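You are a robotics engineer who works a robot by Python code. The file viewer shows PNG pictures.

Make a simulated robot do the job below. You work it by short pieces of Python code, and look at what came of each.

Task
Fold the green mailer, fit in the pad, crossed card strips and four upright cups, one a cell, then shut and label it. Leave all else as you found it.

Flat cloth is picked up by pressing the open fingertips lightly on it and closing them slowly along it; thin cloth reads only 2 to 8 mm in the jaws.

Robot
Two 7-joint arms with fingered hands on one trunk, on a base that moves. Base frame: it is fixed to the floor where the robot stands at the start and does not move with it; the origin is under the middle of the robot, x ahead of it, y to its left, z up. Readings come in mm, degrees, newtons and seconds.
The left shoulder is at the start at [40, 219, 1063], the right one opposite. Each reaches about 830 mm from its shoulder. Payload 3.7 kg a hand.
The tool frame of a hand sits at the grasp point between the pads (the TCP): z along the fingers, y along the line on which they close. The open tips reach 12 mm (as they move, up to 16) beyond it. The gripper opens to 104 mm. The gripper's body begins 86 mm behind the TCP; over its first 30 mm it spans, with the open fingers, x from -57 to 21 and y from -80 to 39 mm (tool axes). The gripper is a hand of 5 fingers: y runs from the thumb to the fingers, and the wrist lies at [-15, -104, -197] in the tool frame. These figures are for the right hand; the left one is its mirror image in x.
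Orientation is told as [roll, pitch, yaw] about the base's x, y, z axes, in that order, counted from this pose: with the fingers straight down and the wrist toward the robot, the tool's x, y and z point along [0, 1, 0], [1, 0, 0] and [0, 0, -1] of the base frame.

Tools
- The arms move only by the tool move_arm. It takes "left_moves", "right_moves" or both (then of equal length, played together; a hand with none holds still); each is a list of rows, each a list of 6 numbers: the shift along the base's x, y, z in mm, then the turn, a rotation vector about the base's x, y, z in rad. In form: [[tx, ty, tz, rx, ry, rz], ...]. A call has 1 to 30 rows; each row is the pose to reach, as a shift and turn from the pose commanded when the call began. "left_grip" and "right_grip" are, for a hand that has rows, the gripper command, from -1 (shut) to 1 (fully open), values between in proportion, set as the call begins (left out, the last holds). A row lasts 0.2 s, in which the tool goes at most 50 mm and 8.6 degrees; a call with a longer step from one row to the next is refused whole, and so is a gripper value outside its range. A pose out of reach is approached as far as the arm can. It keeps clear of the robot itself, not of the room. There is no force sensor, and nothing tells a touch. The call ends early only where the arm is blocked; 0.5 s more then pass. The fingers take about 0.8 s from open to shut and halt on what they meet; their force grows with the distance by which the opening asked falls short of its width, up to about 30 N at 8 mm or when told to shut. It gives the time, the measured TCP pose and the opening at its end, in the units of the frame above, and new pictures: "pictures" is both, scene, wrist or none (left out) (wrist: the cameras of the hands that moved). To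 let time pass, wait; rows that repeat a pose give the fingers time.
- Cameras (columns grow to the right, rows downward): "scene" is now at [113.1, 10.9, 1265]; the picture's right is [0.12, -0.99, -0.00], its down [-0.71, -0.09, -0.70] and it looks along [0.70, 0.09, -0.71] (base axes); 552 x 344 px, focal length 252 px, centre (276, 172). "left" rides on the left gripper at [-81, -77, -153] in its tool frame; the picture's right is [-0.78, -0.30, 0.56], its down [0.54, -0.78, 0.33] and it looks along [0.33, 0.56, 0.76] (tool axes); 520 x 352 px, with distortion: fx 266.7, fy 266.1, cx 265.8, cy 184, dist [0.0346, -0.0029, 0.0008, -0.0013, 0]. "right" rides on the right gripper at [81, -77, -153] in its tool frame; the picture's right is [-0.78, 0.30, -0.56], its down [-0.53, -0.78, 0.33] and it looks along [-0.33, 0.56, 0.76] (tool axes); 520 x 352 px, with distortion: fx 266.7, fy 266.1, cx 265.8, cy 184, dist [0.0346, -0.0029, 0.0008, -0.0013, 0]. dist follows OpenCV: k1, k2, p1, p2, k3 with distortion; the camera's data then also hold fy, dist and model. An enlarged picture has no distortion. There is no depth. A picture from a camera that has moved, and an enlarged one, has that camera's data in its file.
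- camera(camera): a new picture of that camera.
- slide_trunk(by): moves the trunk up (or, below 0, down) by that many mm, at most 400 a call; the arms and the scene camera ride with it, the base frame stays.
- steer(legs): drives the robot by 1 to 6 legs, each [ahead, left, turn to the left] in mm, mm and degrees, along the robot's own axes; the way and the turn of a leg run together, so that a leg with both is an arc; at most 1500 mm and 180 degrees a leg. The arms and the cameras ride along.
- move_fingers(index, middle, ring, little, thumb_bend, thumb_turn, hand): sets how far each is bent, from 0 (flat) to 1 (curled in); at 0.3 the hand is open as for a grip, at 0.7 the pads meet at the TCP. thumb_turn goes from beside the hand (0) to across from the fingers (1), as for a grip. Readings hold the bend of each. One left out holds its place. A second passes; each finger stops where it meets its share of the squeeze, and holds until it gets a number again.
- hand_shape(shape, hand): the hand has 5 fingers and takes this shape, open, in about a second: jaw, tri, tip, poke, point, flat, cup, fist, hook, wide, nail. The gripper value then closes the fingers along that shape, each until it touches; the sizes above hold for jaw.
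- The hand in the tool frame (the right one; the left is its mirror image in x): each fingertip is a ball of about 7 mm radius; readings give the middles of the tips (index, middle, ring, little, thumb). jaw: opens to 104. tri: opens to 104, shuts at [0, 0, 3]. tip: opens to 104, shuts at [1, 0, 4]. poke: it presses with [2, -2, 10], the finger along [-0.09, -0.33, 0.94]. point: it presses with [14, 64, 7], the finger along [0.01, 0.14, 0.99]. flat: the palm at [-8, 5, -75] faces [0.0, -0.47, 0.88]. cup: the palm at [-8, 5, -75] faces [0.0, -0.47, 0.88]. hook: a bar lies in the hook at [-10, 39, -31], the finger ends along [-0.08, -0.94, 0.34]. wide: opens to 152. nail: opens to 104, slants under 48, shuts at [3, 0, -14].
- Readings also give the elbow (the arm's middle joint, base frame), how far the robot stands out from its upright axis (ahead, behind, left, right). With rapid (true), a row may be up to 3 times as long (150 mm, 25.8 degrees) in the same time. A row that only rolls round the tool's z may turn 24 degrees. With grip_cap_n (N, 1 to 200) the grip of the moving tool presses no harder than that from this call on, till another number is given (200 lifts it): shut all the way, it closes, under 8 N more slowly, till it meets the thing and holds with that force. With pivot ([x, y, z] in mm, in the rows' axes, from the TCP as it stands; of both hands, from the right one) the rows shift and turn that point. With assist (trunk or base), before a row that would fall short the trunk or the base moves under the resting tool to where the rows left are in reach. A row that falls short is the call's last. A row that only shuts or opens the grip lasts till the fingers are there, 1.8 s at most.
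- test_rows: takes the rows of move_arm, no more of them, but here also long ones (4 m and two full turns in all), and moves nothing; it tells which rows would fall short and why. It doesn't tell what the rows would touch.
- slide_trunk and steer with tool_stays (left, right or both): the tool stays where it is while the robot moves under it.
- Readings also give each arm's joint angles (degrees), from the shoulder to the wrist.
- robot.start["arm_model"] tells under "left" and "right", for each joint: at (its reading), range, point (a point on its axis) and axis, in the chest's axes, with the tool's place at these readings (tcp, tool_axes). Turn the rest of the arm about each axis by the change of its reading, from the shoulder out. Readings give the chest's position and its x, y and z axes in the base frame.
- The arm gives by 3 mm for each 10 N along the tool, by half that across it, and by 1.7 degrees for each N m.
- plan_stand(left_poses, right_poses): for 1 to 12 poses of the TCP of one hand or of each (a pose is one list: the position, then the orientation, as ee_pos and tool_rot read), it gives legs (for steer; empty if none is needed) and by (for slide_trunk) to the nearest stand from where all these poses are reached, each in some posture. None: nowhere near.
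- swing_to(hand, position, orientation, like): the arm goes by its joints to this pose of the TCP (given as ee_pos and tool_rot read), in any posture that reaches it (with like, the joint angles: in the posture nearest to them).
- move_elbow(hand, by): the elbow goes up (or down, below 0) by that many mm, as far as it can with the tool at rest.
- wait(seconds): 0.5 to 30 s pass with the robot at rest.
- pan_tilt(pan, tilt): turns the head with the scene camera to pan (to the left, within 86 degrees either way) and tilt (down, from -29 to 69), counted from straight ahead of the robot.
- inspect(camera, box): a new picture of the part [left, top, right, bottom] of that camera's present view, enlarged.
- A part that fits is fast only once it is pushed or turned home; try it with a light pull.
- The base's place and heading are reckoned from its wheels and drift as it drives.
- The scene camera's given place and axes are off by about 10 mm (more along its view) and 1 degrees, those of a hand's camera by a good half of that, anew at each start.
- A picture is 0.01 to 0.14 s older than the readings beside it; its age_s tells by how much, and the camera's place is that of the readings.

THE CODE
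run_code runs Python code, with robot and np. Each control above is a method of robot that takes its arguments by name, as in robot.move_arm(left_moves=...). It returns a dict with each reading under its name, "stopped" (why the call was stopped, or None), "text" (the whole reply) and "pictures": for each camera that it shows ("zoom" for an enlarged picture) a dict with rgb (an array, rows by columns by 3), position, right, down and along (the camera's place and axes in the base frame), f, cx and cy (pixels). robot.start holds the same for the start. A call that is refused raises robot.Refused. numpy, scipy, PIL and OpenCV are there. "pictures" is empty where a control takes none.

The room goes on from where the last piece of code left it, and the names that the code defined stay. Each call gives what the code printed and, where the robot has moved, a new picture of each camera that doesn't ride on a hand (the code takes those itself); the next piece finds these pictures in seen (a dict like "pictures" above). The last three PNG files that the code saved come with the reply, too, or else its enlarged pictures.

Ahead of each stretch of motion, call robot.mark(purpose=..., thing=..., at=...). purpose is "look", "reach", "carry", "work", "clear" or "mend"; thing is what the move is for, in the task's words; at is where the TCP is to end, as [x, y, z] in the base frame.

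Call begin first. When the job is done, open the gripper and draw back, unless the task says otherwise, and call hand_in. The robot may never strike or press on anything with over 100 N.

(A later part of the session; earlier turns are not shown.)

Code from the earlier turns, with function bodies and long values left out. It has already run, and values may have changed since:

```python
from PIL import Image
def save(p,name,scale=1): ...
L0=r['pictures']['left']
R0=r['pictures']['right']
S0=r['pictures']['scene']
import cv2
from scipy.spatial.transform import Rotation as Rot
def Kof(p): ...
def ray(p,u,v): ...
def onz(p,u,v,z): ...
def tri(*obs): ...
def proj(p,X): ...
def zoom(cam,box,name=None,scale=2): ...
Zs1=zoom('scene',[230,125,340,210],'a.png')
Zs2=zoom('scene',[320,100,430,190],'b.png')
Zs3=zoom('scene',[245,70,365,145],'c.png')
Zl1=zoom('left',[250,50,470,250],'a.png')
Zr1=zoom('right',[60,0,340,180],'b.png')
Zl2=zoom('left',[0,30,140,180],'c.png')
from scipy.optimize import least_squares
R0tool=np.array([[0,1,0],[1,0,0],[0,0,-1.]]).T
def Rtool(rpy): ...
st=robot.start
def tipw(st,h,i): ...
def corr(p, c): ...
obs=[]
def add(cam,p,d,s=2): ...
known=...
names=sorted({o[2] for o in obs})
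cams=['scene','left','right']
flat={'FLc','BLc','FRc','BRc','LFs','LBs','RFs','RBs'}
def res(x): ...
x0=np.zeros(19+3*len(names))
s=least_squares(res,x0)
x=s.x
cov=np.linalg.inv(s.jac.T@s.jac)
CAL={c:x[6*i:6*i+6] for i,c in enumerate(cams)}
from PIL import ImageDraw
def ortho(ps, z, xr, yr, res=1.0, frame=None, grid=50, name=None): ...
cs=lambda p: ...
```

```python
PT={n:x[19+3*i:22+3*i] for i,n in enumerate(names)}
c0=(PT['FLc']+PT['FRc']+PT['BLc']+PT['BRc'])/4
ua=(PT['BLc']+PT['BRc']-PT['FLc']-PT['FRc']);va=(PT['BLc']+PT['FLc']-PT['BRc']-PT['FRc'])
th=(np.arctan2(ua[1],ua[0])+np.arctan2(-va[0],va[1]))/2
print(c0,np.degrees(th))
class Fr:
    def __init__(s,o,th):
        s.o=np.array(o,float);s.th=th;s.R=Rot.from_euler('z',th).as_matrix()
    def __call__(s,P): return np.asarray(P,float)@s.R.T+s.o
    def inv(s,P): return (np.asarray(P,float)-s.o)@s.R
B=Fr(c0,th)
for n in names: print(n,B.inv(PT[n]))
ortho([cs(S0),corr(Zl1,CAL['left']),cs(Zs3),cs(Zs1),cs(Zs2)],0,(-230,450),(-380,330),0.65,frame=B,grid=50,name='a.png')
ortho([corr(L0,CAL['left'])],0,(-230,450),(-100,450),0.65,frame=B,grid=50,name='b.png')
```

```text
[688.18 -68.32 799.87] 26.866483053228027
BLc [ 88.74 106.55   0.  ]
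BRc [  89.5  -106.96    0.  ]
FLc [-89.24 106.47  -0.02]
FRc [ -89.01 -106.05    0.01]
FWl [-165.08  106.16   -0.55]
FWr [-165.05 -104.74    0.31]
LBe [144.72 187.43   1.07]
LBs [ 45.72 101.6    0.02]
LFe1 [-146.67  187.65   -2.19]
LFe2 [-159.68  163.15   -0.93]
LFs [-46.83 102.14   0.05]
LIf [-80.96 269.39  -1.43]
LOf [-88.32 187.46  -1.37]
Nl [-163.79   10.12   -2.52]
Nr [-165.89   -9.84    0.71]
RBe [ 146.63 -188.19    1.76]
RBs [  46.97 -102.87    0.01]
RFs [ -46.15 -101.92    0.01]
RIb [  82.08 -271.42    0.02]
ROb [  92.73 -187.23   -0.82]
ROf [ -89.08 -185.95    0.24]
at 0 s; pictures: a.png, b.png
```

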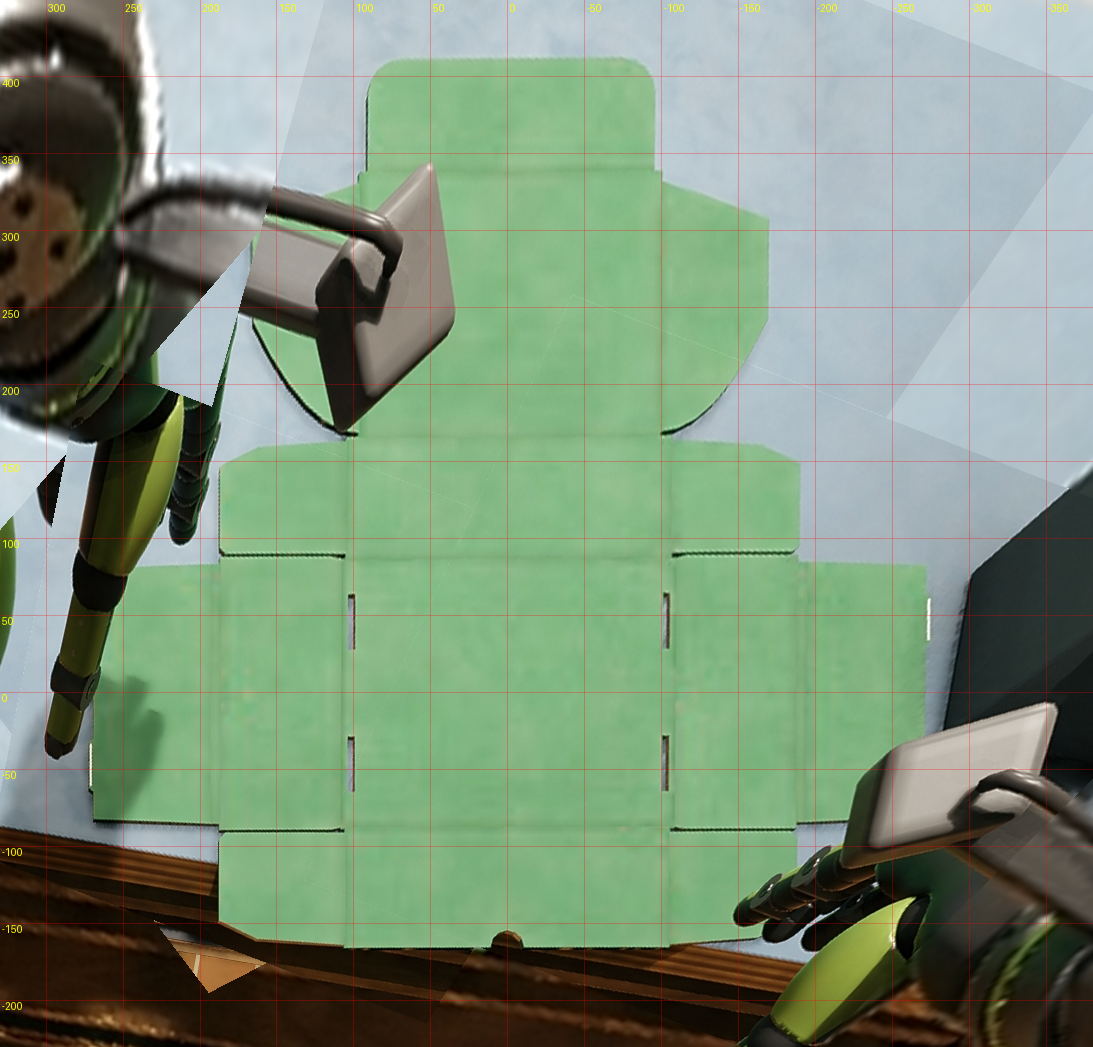

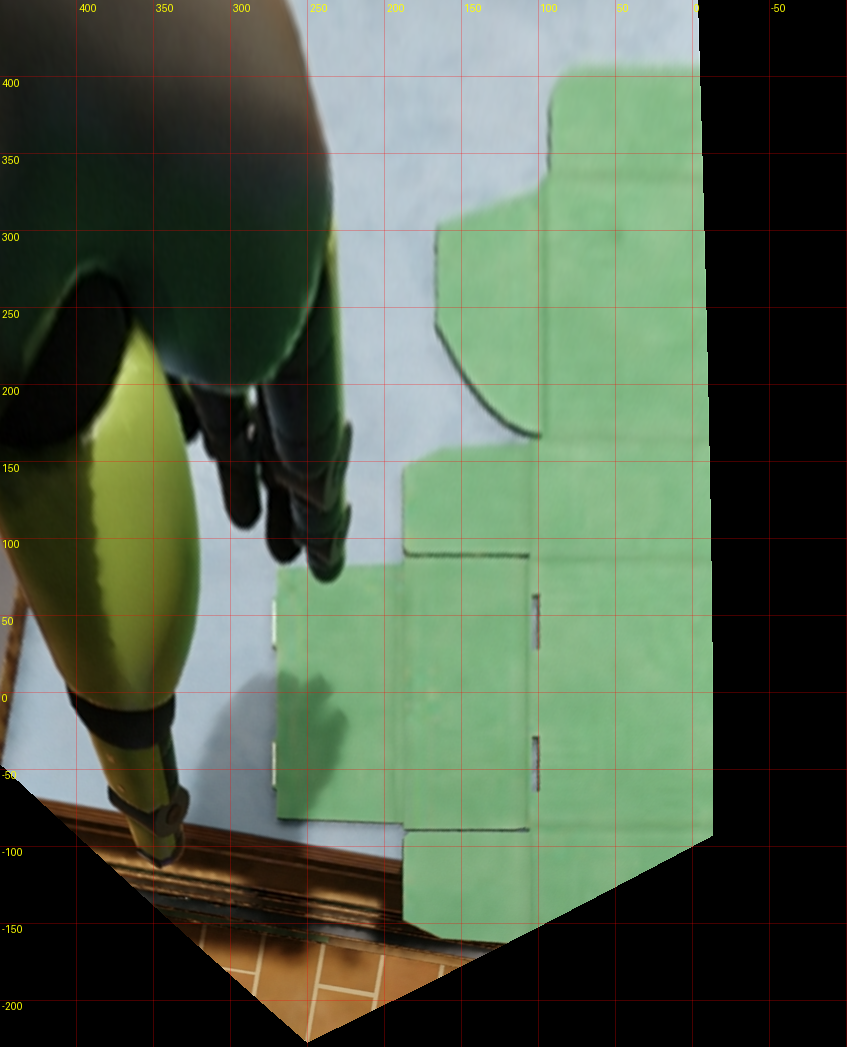

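```python
z1=zoom('left',[280,195,370,256],'a.png')
z2=zoom('scene',[232,160,324,217],'b.png')
z3=zoom('left',[200,30,290,100],'c.png')
```

```text
at 0 s; pictures: a.png, b.png, c.png
```

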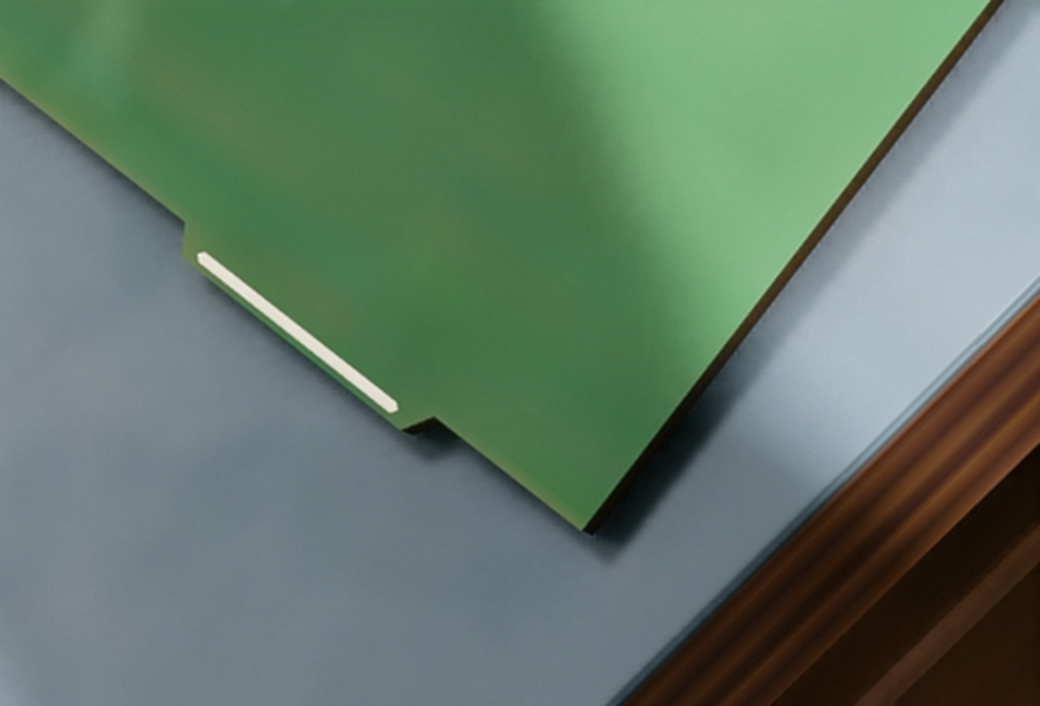

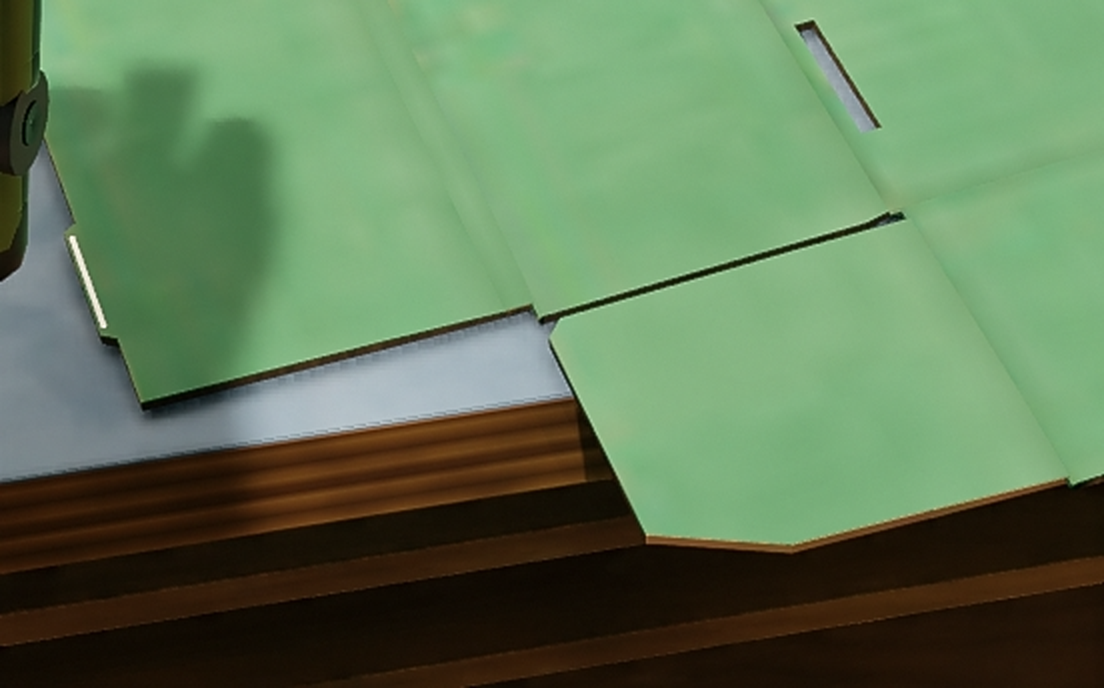

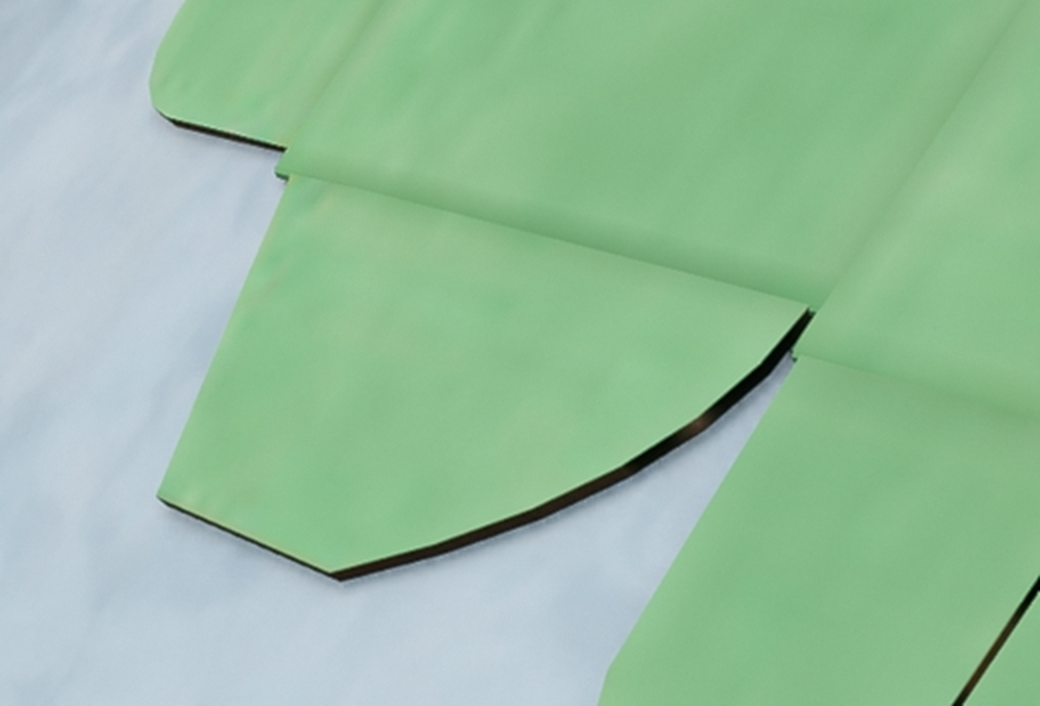

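```python
robot.mark(purpose='look',thing='pad, card strips and cups',at=[500,500,800])
r=robot.pan_tilt(pan=40,tilt=50); S1=r['pictures']['scene']; save(S1,'a.png',2); print(r['text'])
print({k:v for k,v in S1.items() if k!='rgb'})
```

```text
clock: 1.4
left_ee_pos: [485.7, 136.2, 923.9]
left_tool_rot: [0.0, 0.1, 0.0]
left_opening: 103.7
left_shape: jaw
left_bend: [0.3, 0.3, 0.3, 0.3, 0.3, 0.97]
left_fingertips: [[-5.8, 58.7, 3.3], [10.8, 59.2, 3.8], [27.9, 60.1, 0.1], [43.5, 57.0, -18.5], [-0.4, -59.7, 2.0]]
left_joint angles: [66.1, 33.9, -48.2, 117.3, 46.1, -107.4, 57.5]
left_elbow: [291.8, 383.6, 967.3]
right_ee_pos: [447.6, -208.3, 920.5]
right_tool_rot: [0.1, 0.2, 0.0]
right_opening: 103.8
right_shape: jaw
right_bend: [0.3, 0.3, 0.3, 0.3, 0.3, 0.97]
right_fingertips: [[6.2, 58.1, 3.0], [-10.6, 59.2, 4.1], [-27.9, 59.8, 0.3], [-43.1, 57.1, -19.1], [0.2, -59.3, 2.3]]
right_joint angles: [76.7, 57.2, -62.0, 127.2, 60.3, -92.2, 63.0]
right_elbow: [224.2, -474.3, 1027.3]
trunk travel left (down, up): [-300.0, 171.0]
robot x, y, heading: [-2.0, 0.2, -0.4]
stands out: [562.0, 398.0, 459.0, 547.0]
chest position: [1.1, -1.0, 1062.0]
chest axes: [[1.0, 0.0, -0.0016], [0.0, 1.0, 0.0005], [0.0016, -0.0005, 1.0]]
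head pan, tilt: [40.0, 50.0]
{'position': array([  88.5,   55.1, 1257.7]), 'right': array([ 0.64, -0.77, -0.  ]), 'down': array([-0.59, -0.49, -0.64]), 'along': array([ 0.49,  0.41, -0.77]), 'f': 251.7, 'cx': 276.0, 'cy': 172.0, 'age_s': 0.037}
at 1 s; pictures: scene, a.png
```

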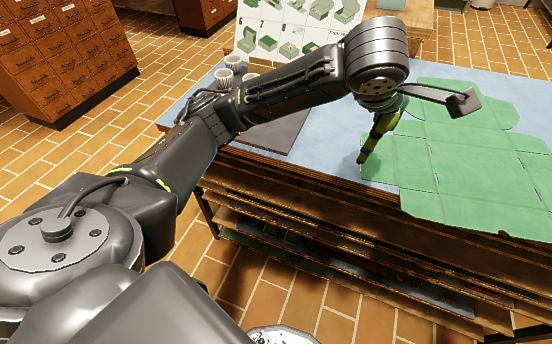

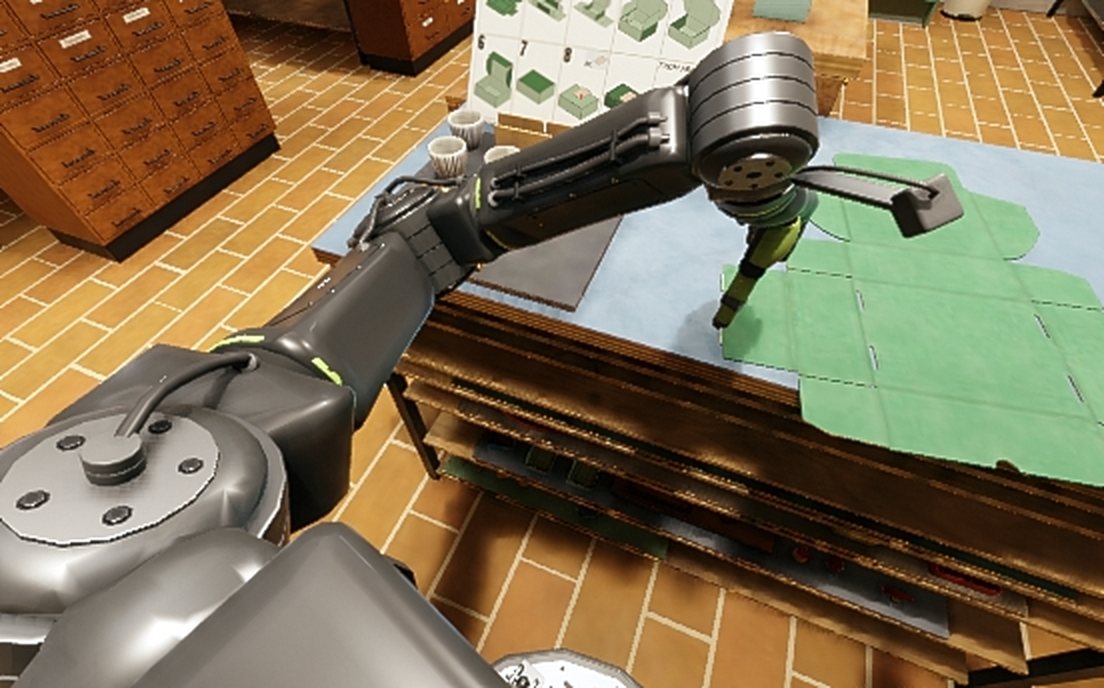

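```python
Zsheet=zoom('scene',[270,20,355,70],'b.png')
robot.mark(purpose='look',thing='room between base and table',at=[300,0,0])
r=robot.pan_tilt(pan=5,tilt=69); S2=r['pictures']['scene']; save(S2,'a.png',2)
print({k:v for k,v in S2.items() if k!='rgb'})
```

```text
{'position': array([  83. ,    4.8, 1233.1]), 'right': array([ 0.09, -1.  , -0.  ]), 'down': array([-0.93, -0.08, -0.36]), 'along': array([ 0.36,  0.03, -0.93]), 'f': 251.7, 'cx': 276.0, 'cy': 172.0, 'age_s': 0.045}
at 3 s; pictures: scene, b.png, a.png
```

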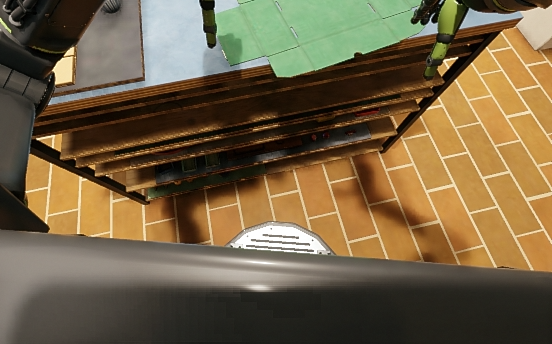

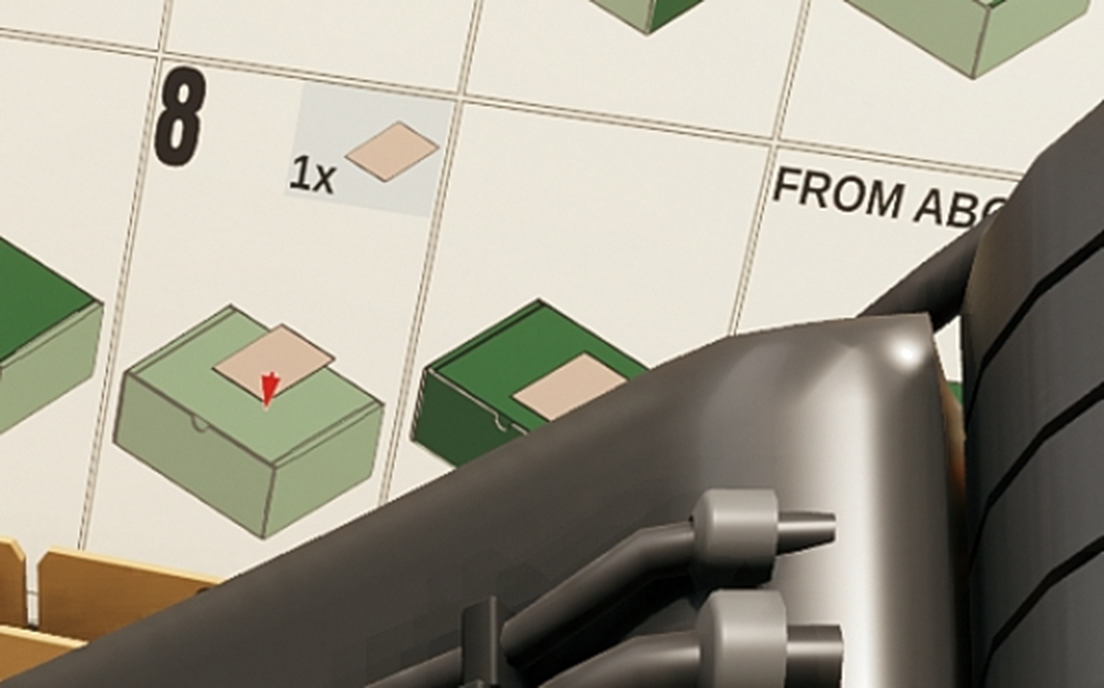

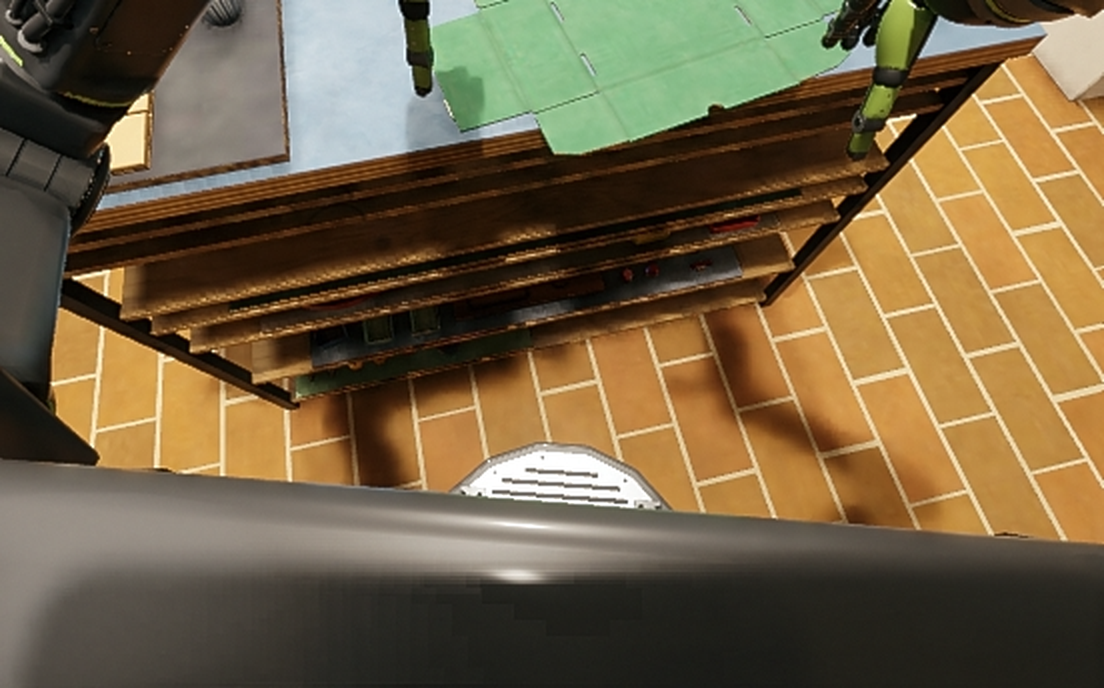

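```python
p=cs(S2)
for z in (0,150,300,450): print(z,onz(p,550/2,442/2,z),onz(p,452/2,490/2,z),onz(p,668/2,508/2,z))
print('legs',onz(p,293/2,408/2,0),onz(p,767/2,305/2,0))
e1=onz(p,80/2,228/2,798);e2=onz(p,1046/2,31/2,798);e3=onz(p,500/2,137/2,798)
print(e1,e2,e3,np.degrees(np.arctan2(*(e2-e1)[[0,1]]*[1,-1])))
AM=robot.start['arm_model']
class Arm:
    def __init__(s,h):
        m=AM[h];s.h=h;s.at=np.array(m['at']);s.rng=np.array(m['range']);s.P=np.array(m['point']);s.A=np.array(m['axis']);s.A/=np.linalg.norm(s.A,axis=1)[:,None]
        s.tcp=np.array(m['tcp']);s.Rt=Rot.from_matrix(np.array(m['tool_axes']).T).as_matrix()
    def fk(s,q,full=False):
        R=np.eye(3);t=np.zeros(3);Ps=[];As=[]
        for i in range(7):
            a=s.A[i];Ps.append(R@s.P[i]+t);As.append(R@a)
            an=np.radians(q[i]-s.at[i]);K=np.array([[0,-a[2],a[1]],[a[2],0,-a[0]],[-a[1],a[0],0]])
            Ri=np.eye(3)+np.sin(an)*K+(1-np.cos(an))*K@K
            t=R@(s.P[i]-Ri@s.P[i])+t;R=R@Ri
        if full: return R@s.tcp+t,R@s.Rt,np.array(Ps),np.array(As)
        return R@s.tcp+t,R@s.Rt
    def ik(s,p,R,q0,it=80,qref=None):
        q=np.array(q0,float);lo,hi=s.rng[:,0]+2,s.rng[:,1]-2
        for k in range(it):
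            pp,RR,Ps,As=s.fk(q,True)
            e=np.r_[p-pp,200*Rot.from_matrix(R@RR.T).as_rotvec()]
            if np.linalg.norm(e)<0.3: break
            J=np.vstack([np.cross(As,pp-Ps).T,200*As.T])
            w=np.ones(7)
            for _ in range(3):
                Jw=J*w;dq=np.degrees(w*(Jw.T@np.linalg.solve(Jw@Jw.T+100*np.eye(6),e)))
                m=np.abs(dq).max()
                if m>12: dq*=12/m
                bad=((q+dq<lo)&(dq<0)&(q<lo+.5))|((q+dq>hi)&(dq>0)&(q>hi-.5))
                if not (bad&(w>0)).any(): break
                w[bad]=0
            q=np.clip(q+dq,lo,hi)
        return q,np.linalg.norm(e)
ARM={h:Arm(h) for h in('left','right')}
for h in ARM:
    a=ARM[h];pp,RR,Ps,As=a.fk(a.at,True)
    print(h,np.linalg.norm(Ps[3]-Ps[1]),np.linalg.norm(Ps[5]-Ps[3]),RR.T@(Ps[5]-pp),RR.T@(Ps[6]-pp),RR.T@As[6])
import os; print(os.cpu_count())
```

```text
0 [300.9   30.13   0.  ] [171.9  251.55   0.  ] [ 168.86 -254.29    0.  ]
150 [275.15  26.95 150.  ] [161.91 221.31 150.  ] [ 159.24 -222.73  150.  ]
300 [249.39  23.76 300.  ] [151.92 191.07 300.  ] [ 149.63 -191.17  300.  ]
450 [223.64  20.57 450.  ] [141.93 160.83 450.  ] [ 140.01 -159.6   450.  ]
legs [338.27 675.96   0.  ] [ 708.5  -522.87    0.  ]
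[343.15 500.84 798.  ] [ 692.18 -538.1   798.  ] [488.06  91.96 798.  ] 18.569305973089033
left 317.7796248975066 293.4461790516278 [  14.97 -104.47 -197.24] [  15.    -71.36 -153.37] [-0.  -0.6 -0.8]
right 317.8150720151579 293.4659264718819 [ -15.05 -104.49 -197.25] [ -15.01  -71.36 -153.3 ] [0.  0.6 0.8]
2
at 3 s; pictures: none, as the robot has not moved
```

```python
z1=zoom('left',[245,260,335,335],'a.png')
z2=zoom('left',[175,105,275,190],'b.png')
z3=zoom('scene',[395,0,490,85],'c.png')
```

```text
at 3 s; pictures: a.png, b.png, c.png
```

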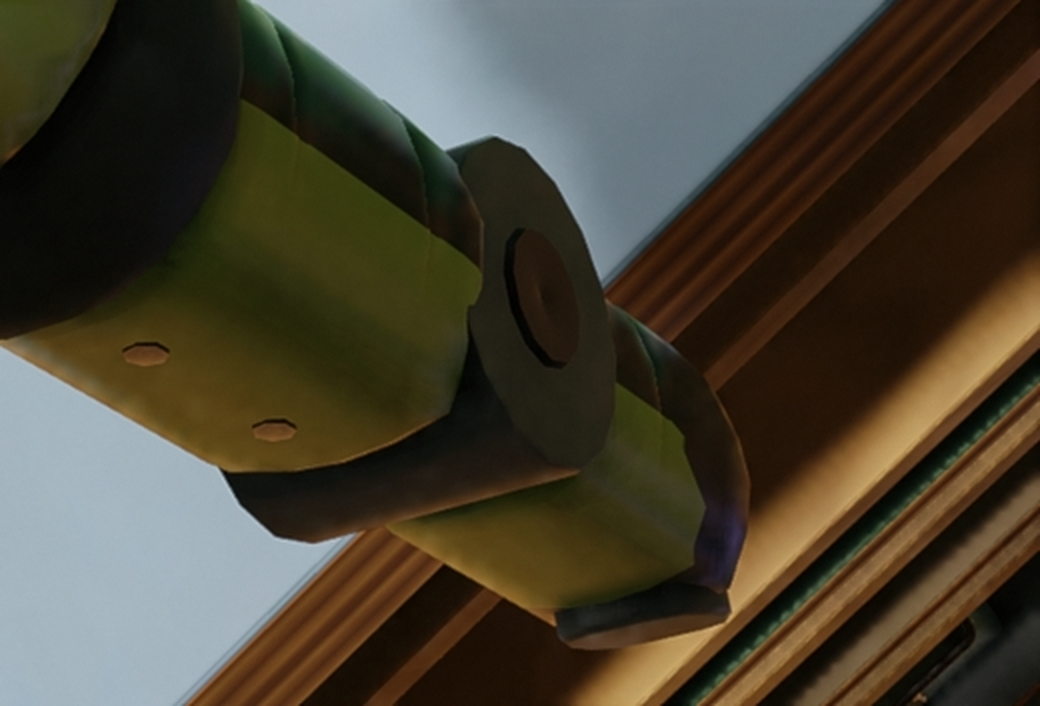

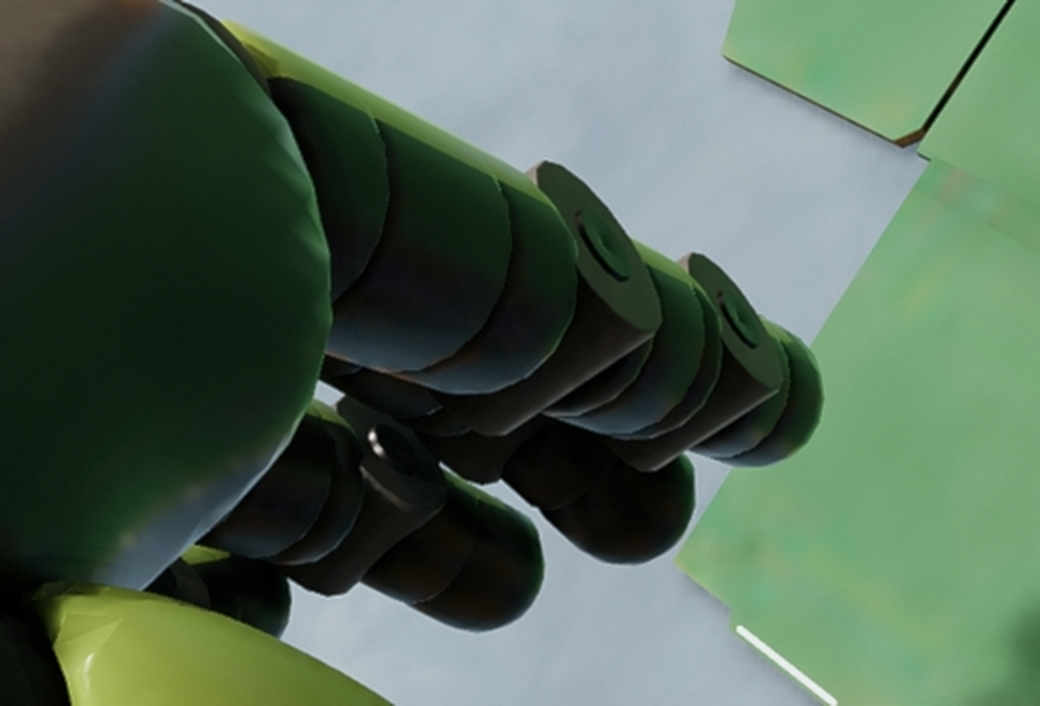

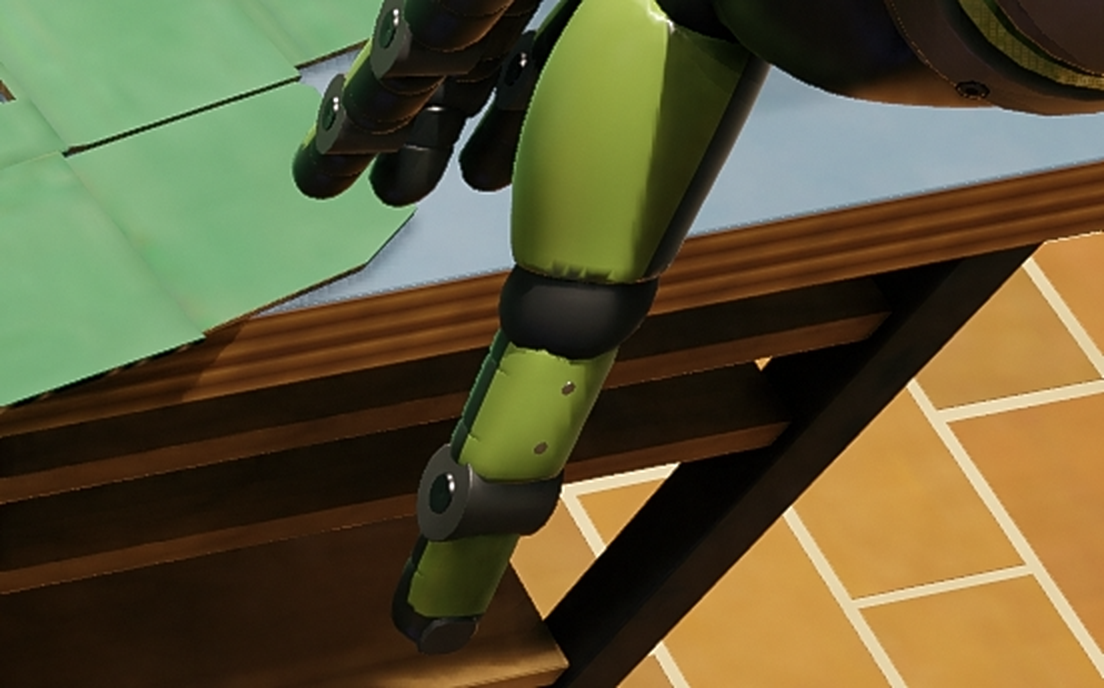

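```python
def totool(st,h,X): return Rtool(st[h+'_tool_rot']).T@(X-np.array(st[h+'_ee_pos']))
cl=lambda p:corr(p,CAL['left']); cr=lambda p:corr(p,CAL['right'])
def onx(st,h,p,u,v,xv):
    o,d=ray(p,u,v);o=totool(st,h,o);d=Rtool(st[h+'_tool_rot']).T@d
    return o+d*(xv-o[0])/d[0]
for n,a,b in [('DIP',(793,465),(829,612)),('PIP',(830,416),(889,586))]:
    X,e=tri((cs(Zs2),a[0]/2,a[1]/2),(cr(Zr1),b[0]/2,b[1]/2));print(n,totool(st,'right',X),e, onx(st,'right',cr(Zr1),b[0]/2,b[1]/2,15))
X,e=tri((cs(Zs1),143/2,358/2),(cl(L0),580/2,578/2));print('IP',totool(st,'left',X),e)
print('thumbMCP',onx(st,'right',cr(R0),582/2,578/2,3),'thumb base',onx(st,'right',cr(R0),725/2,478/2,5))
X,e=tri((cs(Zs1),108/2,228/2),(cl(L0),485/2,545/2));print('MCP',totool(st,'left',X),e)
X,e=tri((cs(z3),577/2,308/2),(cr(R0),582/2,578/2));print('MCP',totool(st,'right',X),e)
X,e=tri((cs(z3),448/2,636/2),(cr(R0),464/2,648/2));print('nail',totool(st,'right',X),e)
print('index MCP',onx(st,'right',cr(R0),700/2,310/2,16))
```

```text
DIP [11.79 56.87 -6.49] [0.1, 0.1] [ 15.    50.76 -13.21]
PIP [  9.52  56.12 -24.  ] [0.1, 0.1] [ 15.    46.71 -33.3 ]
IP [ -9.03 -50.13 -15.73] [0.8, 0.8]
thumbMCP [  3.   -41.27 -42.85] thumb base [  5.   -22.48 -85.73]
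MCP [ -4.05 -42.01 -46.51] [0.0, 0.0]
MCP [  1.09 -41.07 -42.77] [1.5, 1.5]
nail [ -5.   -59.95  15.56] [3.1, 3.1]
index MCP [ 16.    19.82 -82.19]
at 3 s; pictures: none, as the robot has not moved
```

```python
def Rb(yaw=0,pitch=0,roll=0,spin=0):
    return Rot.from_euler('z',yaw,degrees=True).as_matrix()@Rot.from_euler('y',-pitch,degrees=True).as_matrix()@Rot.from_euler('x',roll,degrees=True).as_matrix()@R0tool@Rot.from_euler('z',spin,degrees=True).as_matrix()
def mir(h,v):
    v=np.array(v,float)
    if h=='left': v=v*[-1,1,1]
    return v
def posefor(pt,R,tool=(0,0,0)):
    return np.array(pt,float)-R@np.array(tool,float),R
rng=np.random.default_rng(0)
def reach(h,pose,ur,vr,zc,hd=0,q0=None,n=6):
    # pose in box frame; robot at (ur,vr), chest height zc (world)
    Rz=Rot.from_euler('z',hd,degrees=True).as_matrix()
    p=Rz.T@(pose[0]-[ur,vr,zc-800]);R=Rz.T@pose[1]
    a=ARM[h];best=None
    for k in range(n):
        qq=(a.at if q0 is None else q0)+(rng.normal(size=7)*25 if k else 0)
        q,e=a.ik(p,R,np.clip(qq,a.rng[:,0]+3,a.rng[:,1]-3))
        if best is None or e<best[1]-0.5: best=(q,e)
        if e<1: break
    return best
TH=np.array([0,-60,2.])
tests=[('right','hold',posefor((10,-50,7),Rb(90,0))),('right','hold60',posefor((0,-50,7),Rb(60,20))),
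('left','front0',posefor((-155,70,-9),Rb(-25,60),TH)),('left','front1',posefor((-60,70,62),Rb(-25,60),TH)),
('left','wing',posefor((270,170,5),Rb(-90,35),TH)),('left','wing60',posefor((200,170,5),Rb(-60,35),TH)),('left','ear',posefor((125,190,5),Rb(-90,35),TH)),
('left','back',posefor((160,80,20),Rb(-110,45))),('left','side',posefor((0,275,5),Rb(-90,35),TH)),('left','in',posefor((0,80,30),Rb(-90,-10)))]
for ur,zc in [(-470,1213),(-470,1130),(-440,1150)]:
    print(ur,zc)
    for h,n,ps in tests:
        q,e=reach(h,ps,ur,0,zc);print('  ',h,n,np.round(q),round(e,1))
print(onz(cs(S0),913/2,232/2,0),onz(cs(S2),1066/2,100/2,0))
```

```text
-470 1213
   right hold [ 59.  28. -79.  76.  95. -54. -55.] 0.0
   right hold60 [  64.   42. -103.   94.   57.   -6.    9.] 0.1
   left front0 [  4.  43. -74. 111. -99. -54. 121.] 0.0
   left front1 [  8.  40. -58. 116. -80. -37. 108.] 0.0
   left wing [  62.   12.  -43.   19.  116.  -68. -107.] 113.6
   left wing60 [  57.   12.  -36.   18.  118.  -55. -101.] 20.1
   left ear [  58.   17.  -43.   19.  118.  -84. -109.] 22.6
   left back [  62.    7.  -30.    7.  104.  -90. -120.] 99.8
   left side [  37.   39.  -37.   54.  124.  -86. -102.] 0.0
   left in [ 53.  28. -65.  83.  77. -71. -46.] 0.0
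-470 1130
   right hold [ 64.  31. -75.  85.  94. -62. -46.] 0.1
   right hold60 [ 62.  47. -87. 105.  67. -21.  -0.] 0.2
   left front0 [  5.  48. -72. 128. -86. -52. 104.] 0.0
   left front1 [ 16.  45. -58. 130. -56. -42.  88.] 0.0
   left wing [  68.   12.  -35.   18.  108.  -75. -100.] 96.6
   left wing60 [ 63.  15. -36.  23. 113. -60. -90.] 0.1
   left ear [  69.   14.  -40.    8.  114.  -93. -107.] 1.7
   left back [  67.    6.   -3.    7.   78.  -99. -113.] 79.3
   left side [ 37.  45. -31.  69. 124. -85. -88.] 0.0
   left in [ 59.  29. -60.  90.  79. -81. -39.] 0.0
-440 1150
   right hold [ 62.  35. -77.  91.  92. -58. -43.] 0.0
   right hold60 [ 58.  49. -88. 110.  54. -20.  10.] 0.1
   left front0 [  3.  48. -77. 126. -93. -56. 108.] 0.1
   left front1 [ 11.  46. -61. 131. -66. -44.  93.] 0.0
   left wing [  65.    8.   -4.   16.   76.  -85. -102.] 84.5
   left wing60 [ 53.  22. -39.  41. 115. -54. -83.] 0.1
   left ear [ 55.  23. -39.  36. 117. -86. -97.] 0.1
   left back [  72.   12. -123.   17.   16.   92.   59.] 65.9
   left side [ 30.  48. -31.  75. 127. -82. -90.] 0.1
   left in [ 55.  32. -61.  97.  77. -78. -36.] 0.0
[ 2207.12 -1349.58     0.  ] [ 1500.84 -1524.45     0.  ]
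at 3 s; pictures: none, as the robot has not moved
```

```python
STATE={}
def upd(r):
    global STATE
    if 'left_ee_pos' in r: STATE=r
    return r
def legto(x,y,hd):
    x0,y0,h0=STATE['robot x, y, heading'];d=Rot.from_euler('z',-h0,degrees=True).apply([x-x0,y-y0,0])[:2];t=np.radians(hd-h0)
    V=np.eye(2) if abs(t)<1e-4 else np.array([[np.sin(t)/t,-(1-np.cos(t))/t],[(1-np.cos(t))/t,np.sin(t)/t]])
    a=np.linalg.solve(V,d);return [float(a[0]),float(a[1]),float(hd-h0)]
T=Fr([488,92,798],np.radians(18.57))
tgt=B([-440,20,0]);print(tgt,T.inv(tgt))
robot.mark(purpose='reach',thing='green mailer',at=[688,-68,900])
upd(robot.slide_trunk(by=90))
leg=legto(tgt[0],tgt[1],18.6);print(leg)
r=upd(robot.steer(legs=[leg]));print(r['text'])
r=upd(robot.pan_tilt(pan=8,tilt=52));S3=r['pictures']['scene'];save(S3,'a.png',2)
```

```text
[ 286.63 -249.32  799.87] [-299.58 -259.42    1.87]
[246.66177264288427, -293.37456645323226, 19.0]
clock: 7.3
left_ee_pos: [704.8, 42.9, 1015.4]
left_tool_rot: [0.0, 0.2, 18.6]
left_opening: 103.7
left_shape: jaw
left_bend: [0.3, 0.3, 0.3, 0.3, 0.3, 0.97]
left_fingertips: [[-5.8, 58.7, 3.3], [10.8, 59.2, 3.8], [27.9, 60.1, 0.1], [43.5, 57.0, -18.5], [-0.4, -59.7, 2.0]]
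left_joint angles: [66.4, 33.7, -48.1, 117.2, 46.2, -107.6, 57.6]
left_elbow: [445.9, 217.2, 1051.6]
right_ee_pos: [780.3, -296.2, 1010.9]
right_tool_rot: [0.2, 0.2, 18.6]
right_opening: 103.8
right_shape: jaw
right_bend: [0.3, 0.3, 0.3, 0.3, 0.3, 0.97]
right_fingertips: [[6.2, 58.1, 3.0], [-10.6, 59.2, 4.1], [-27.9, 59.8, 0.3], [-43.1, 57.1, -19.1], [0.2, -59.3, 2.3]]
right_joint angles: [77.2, 57.3, -62.2, 127.2, 60.6, -92.1, 62.9]
right_elbow: [653.1, -620.5, 1120.6]
trunk travel left (down, up): [-389.0, 83.0]
robot x, y, heading: [285.1, -237.1, 18.5]
stands out: [563.0, 351.0, 458.0, 548.0]
chest position: [291.4, -240.1, 1151.4]
chest axes: [[0.9475, 0.3196, -0.0025], [-0.3196, 0.9475, 0.0009], [0.0026, -0.0001, 1.0]]
head pan, tilt: [5.0, 68.8]
at 9 s; pictures: scene, a.png
```

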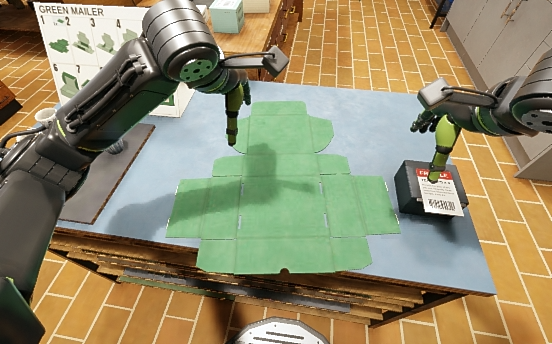

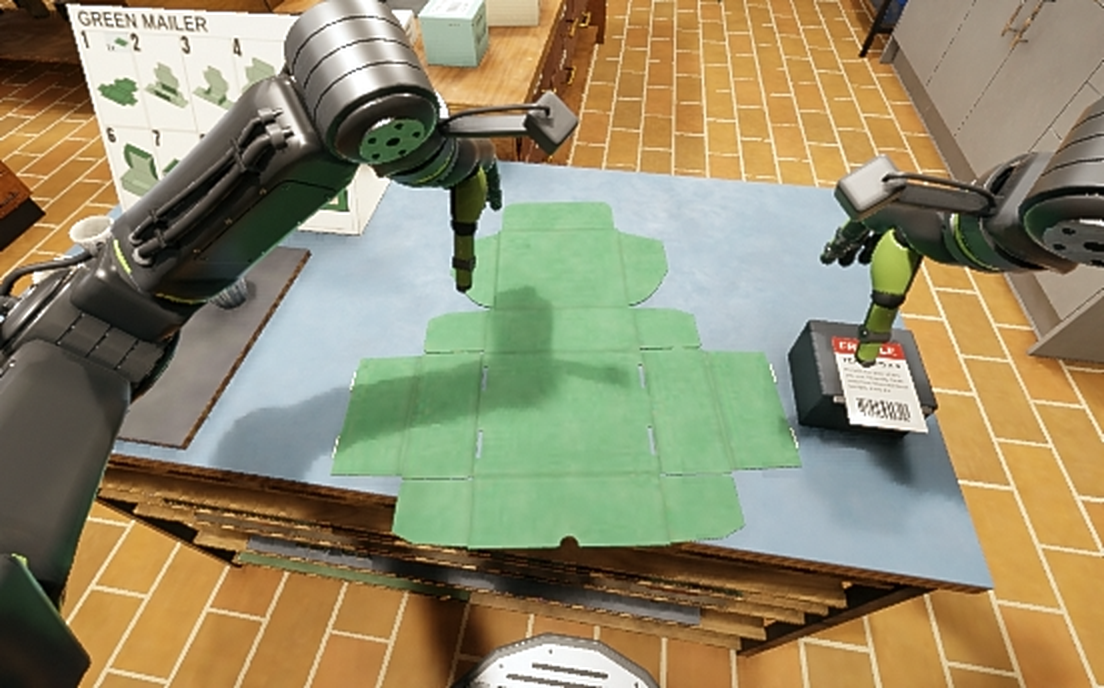

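```python
st2=STATE
Ys1=zoom('scene',[160,150,300,280],'a.png')
Ys2=zoom('scene',[270,150,410,280],'b.png')
L1=robot.camera(camera='left')['pictures']['left'];R1=robot.camera(camera='right')['pictures']['right']
def side(ps,name,scale=1):
    ims=[p if isinstance(p,Image.Image) else Image.fromarray(np.asarray(p['rgb']).astype(np.uint8)) for p in ps]
    W=sum(i.width for i in ims);H=max(i.height for i in ims);o=Image.new('RGB',(W,H));X=0
    for i in ims: o.paste(i,(X,0));X+=i.width
    if scale!=1:o=o.resize((int(W*scale),int(H*scale)),Image.LANCZOS)
    o.save(name)
side([L1,R1],'c.png',1.3)
```

```text
at 9 s; pictures: a.png, b.png, c.png
```

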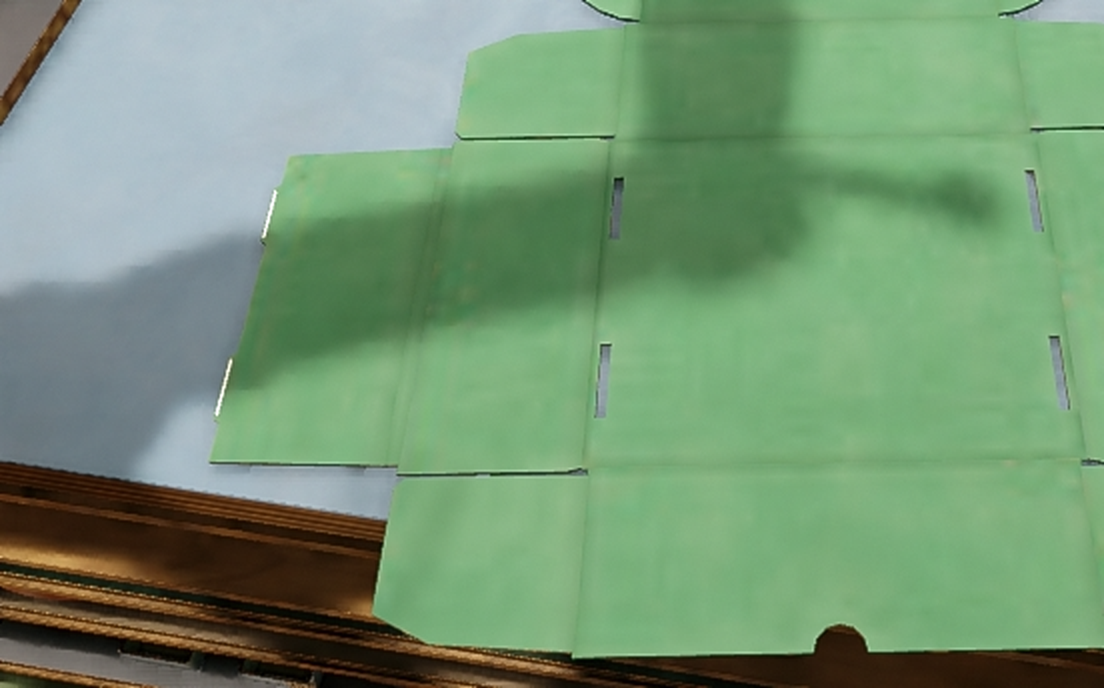

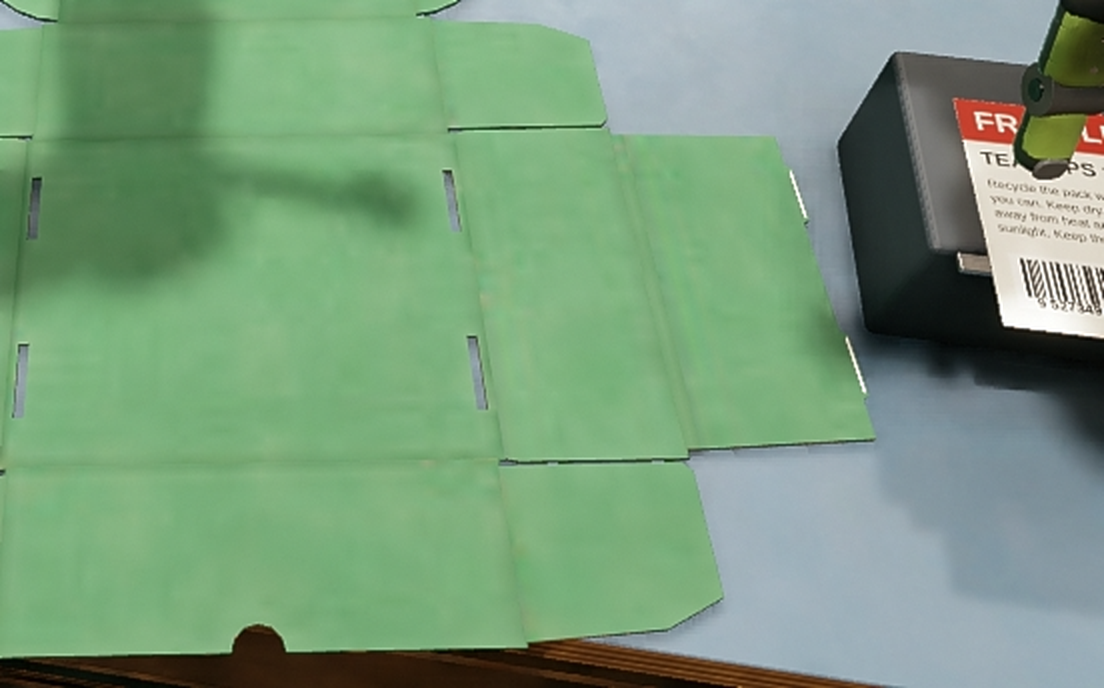

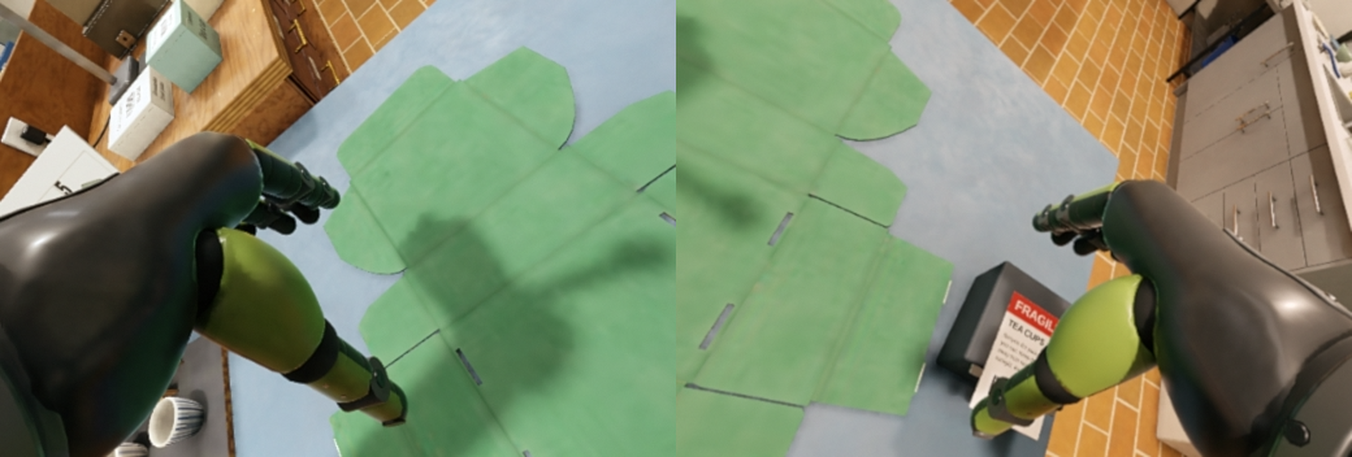

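```python
Yl1=zoom('left',[240,30,520,300],'a.png')
Yr1=zoom('right',[0,60,260,330],'b.png')
Yt1=zoom('scene',[205,95,270,150]);Yt2=zoom('scene',[400,105,470,190])
side([Yt1,Yt2],'c.png',1)
```

```text
at 9 s; pictures: a.png, b.png, c.png
```

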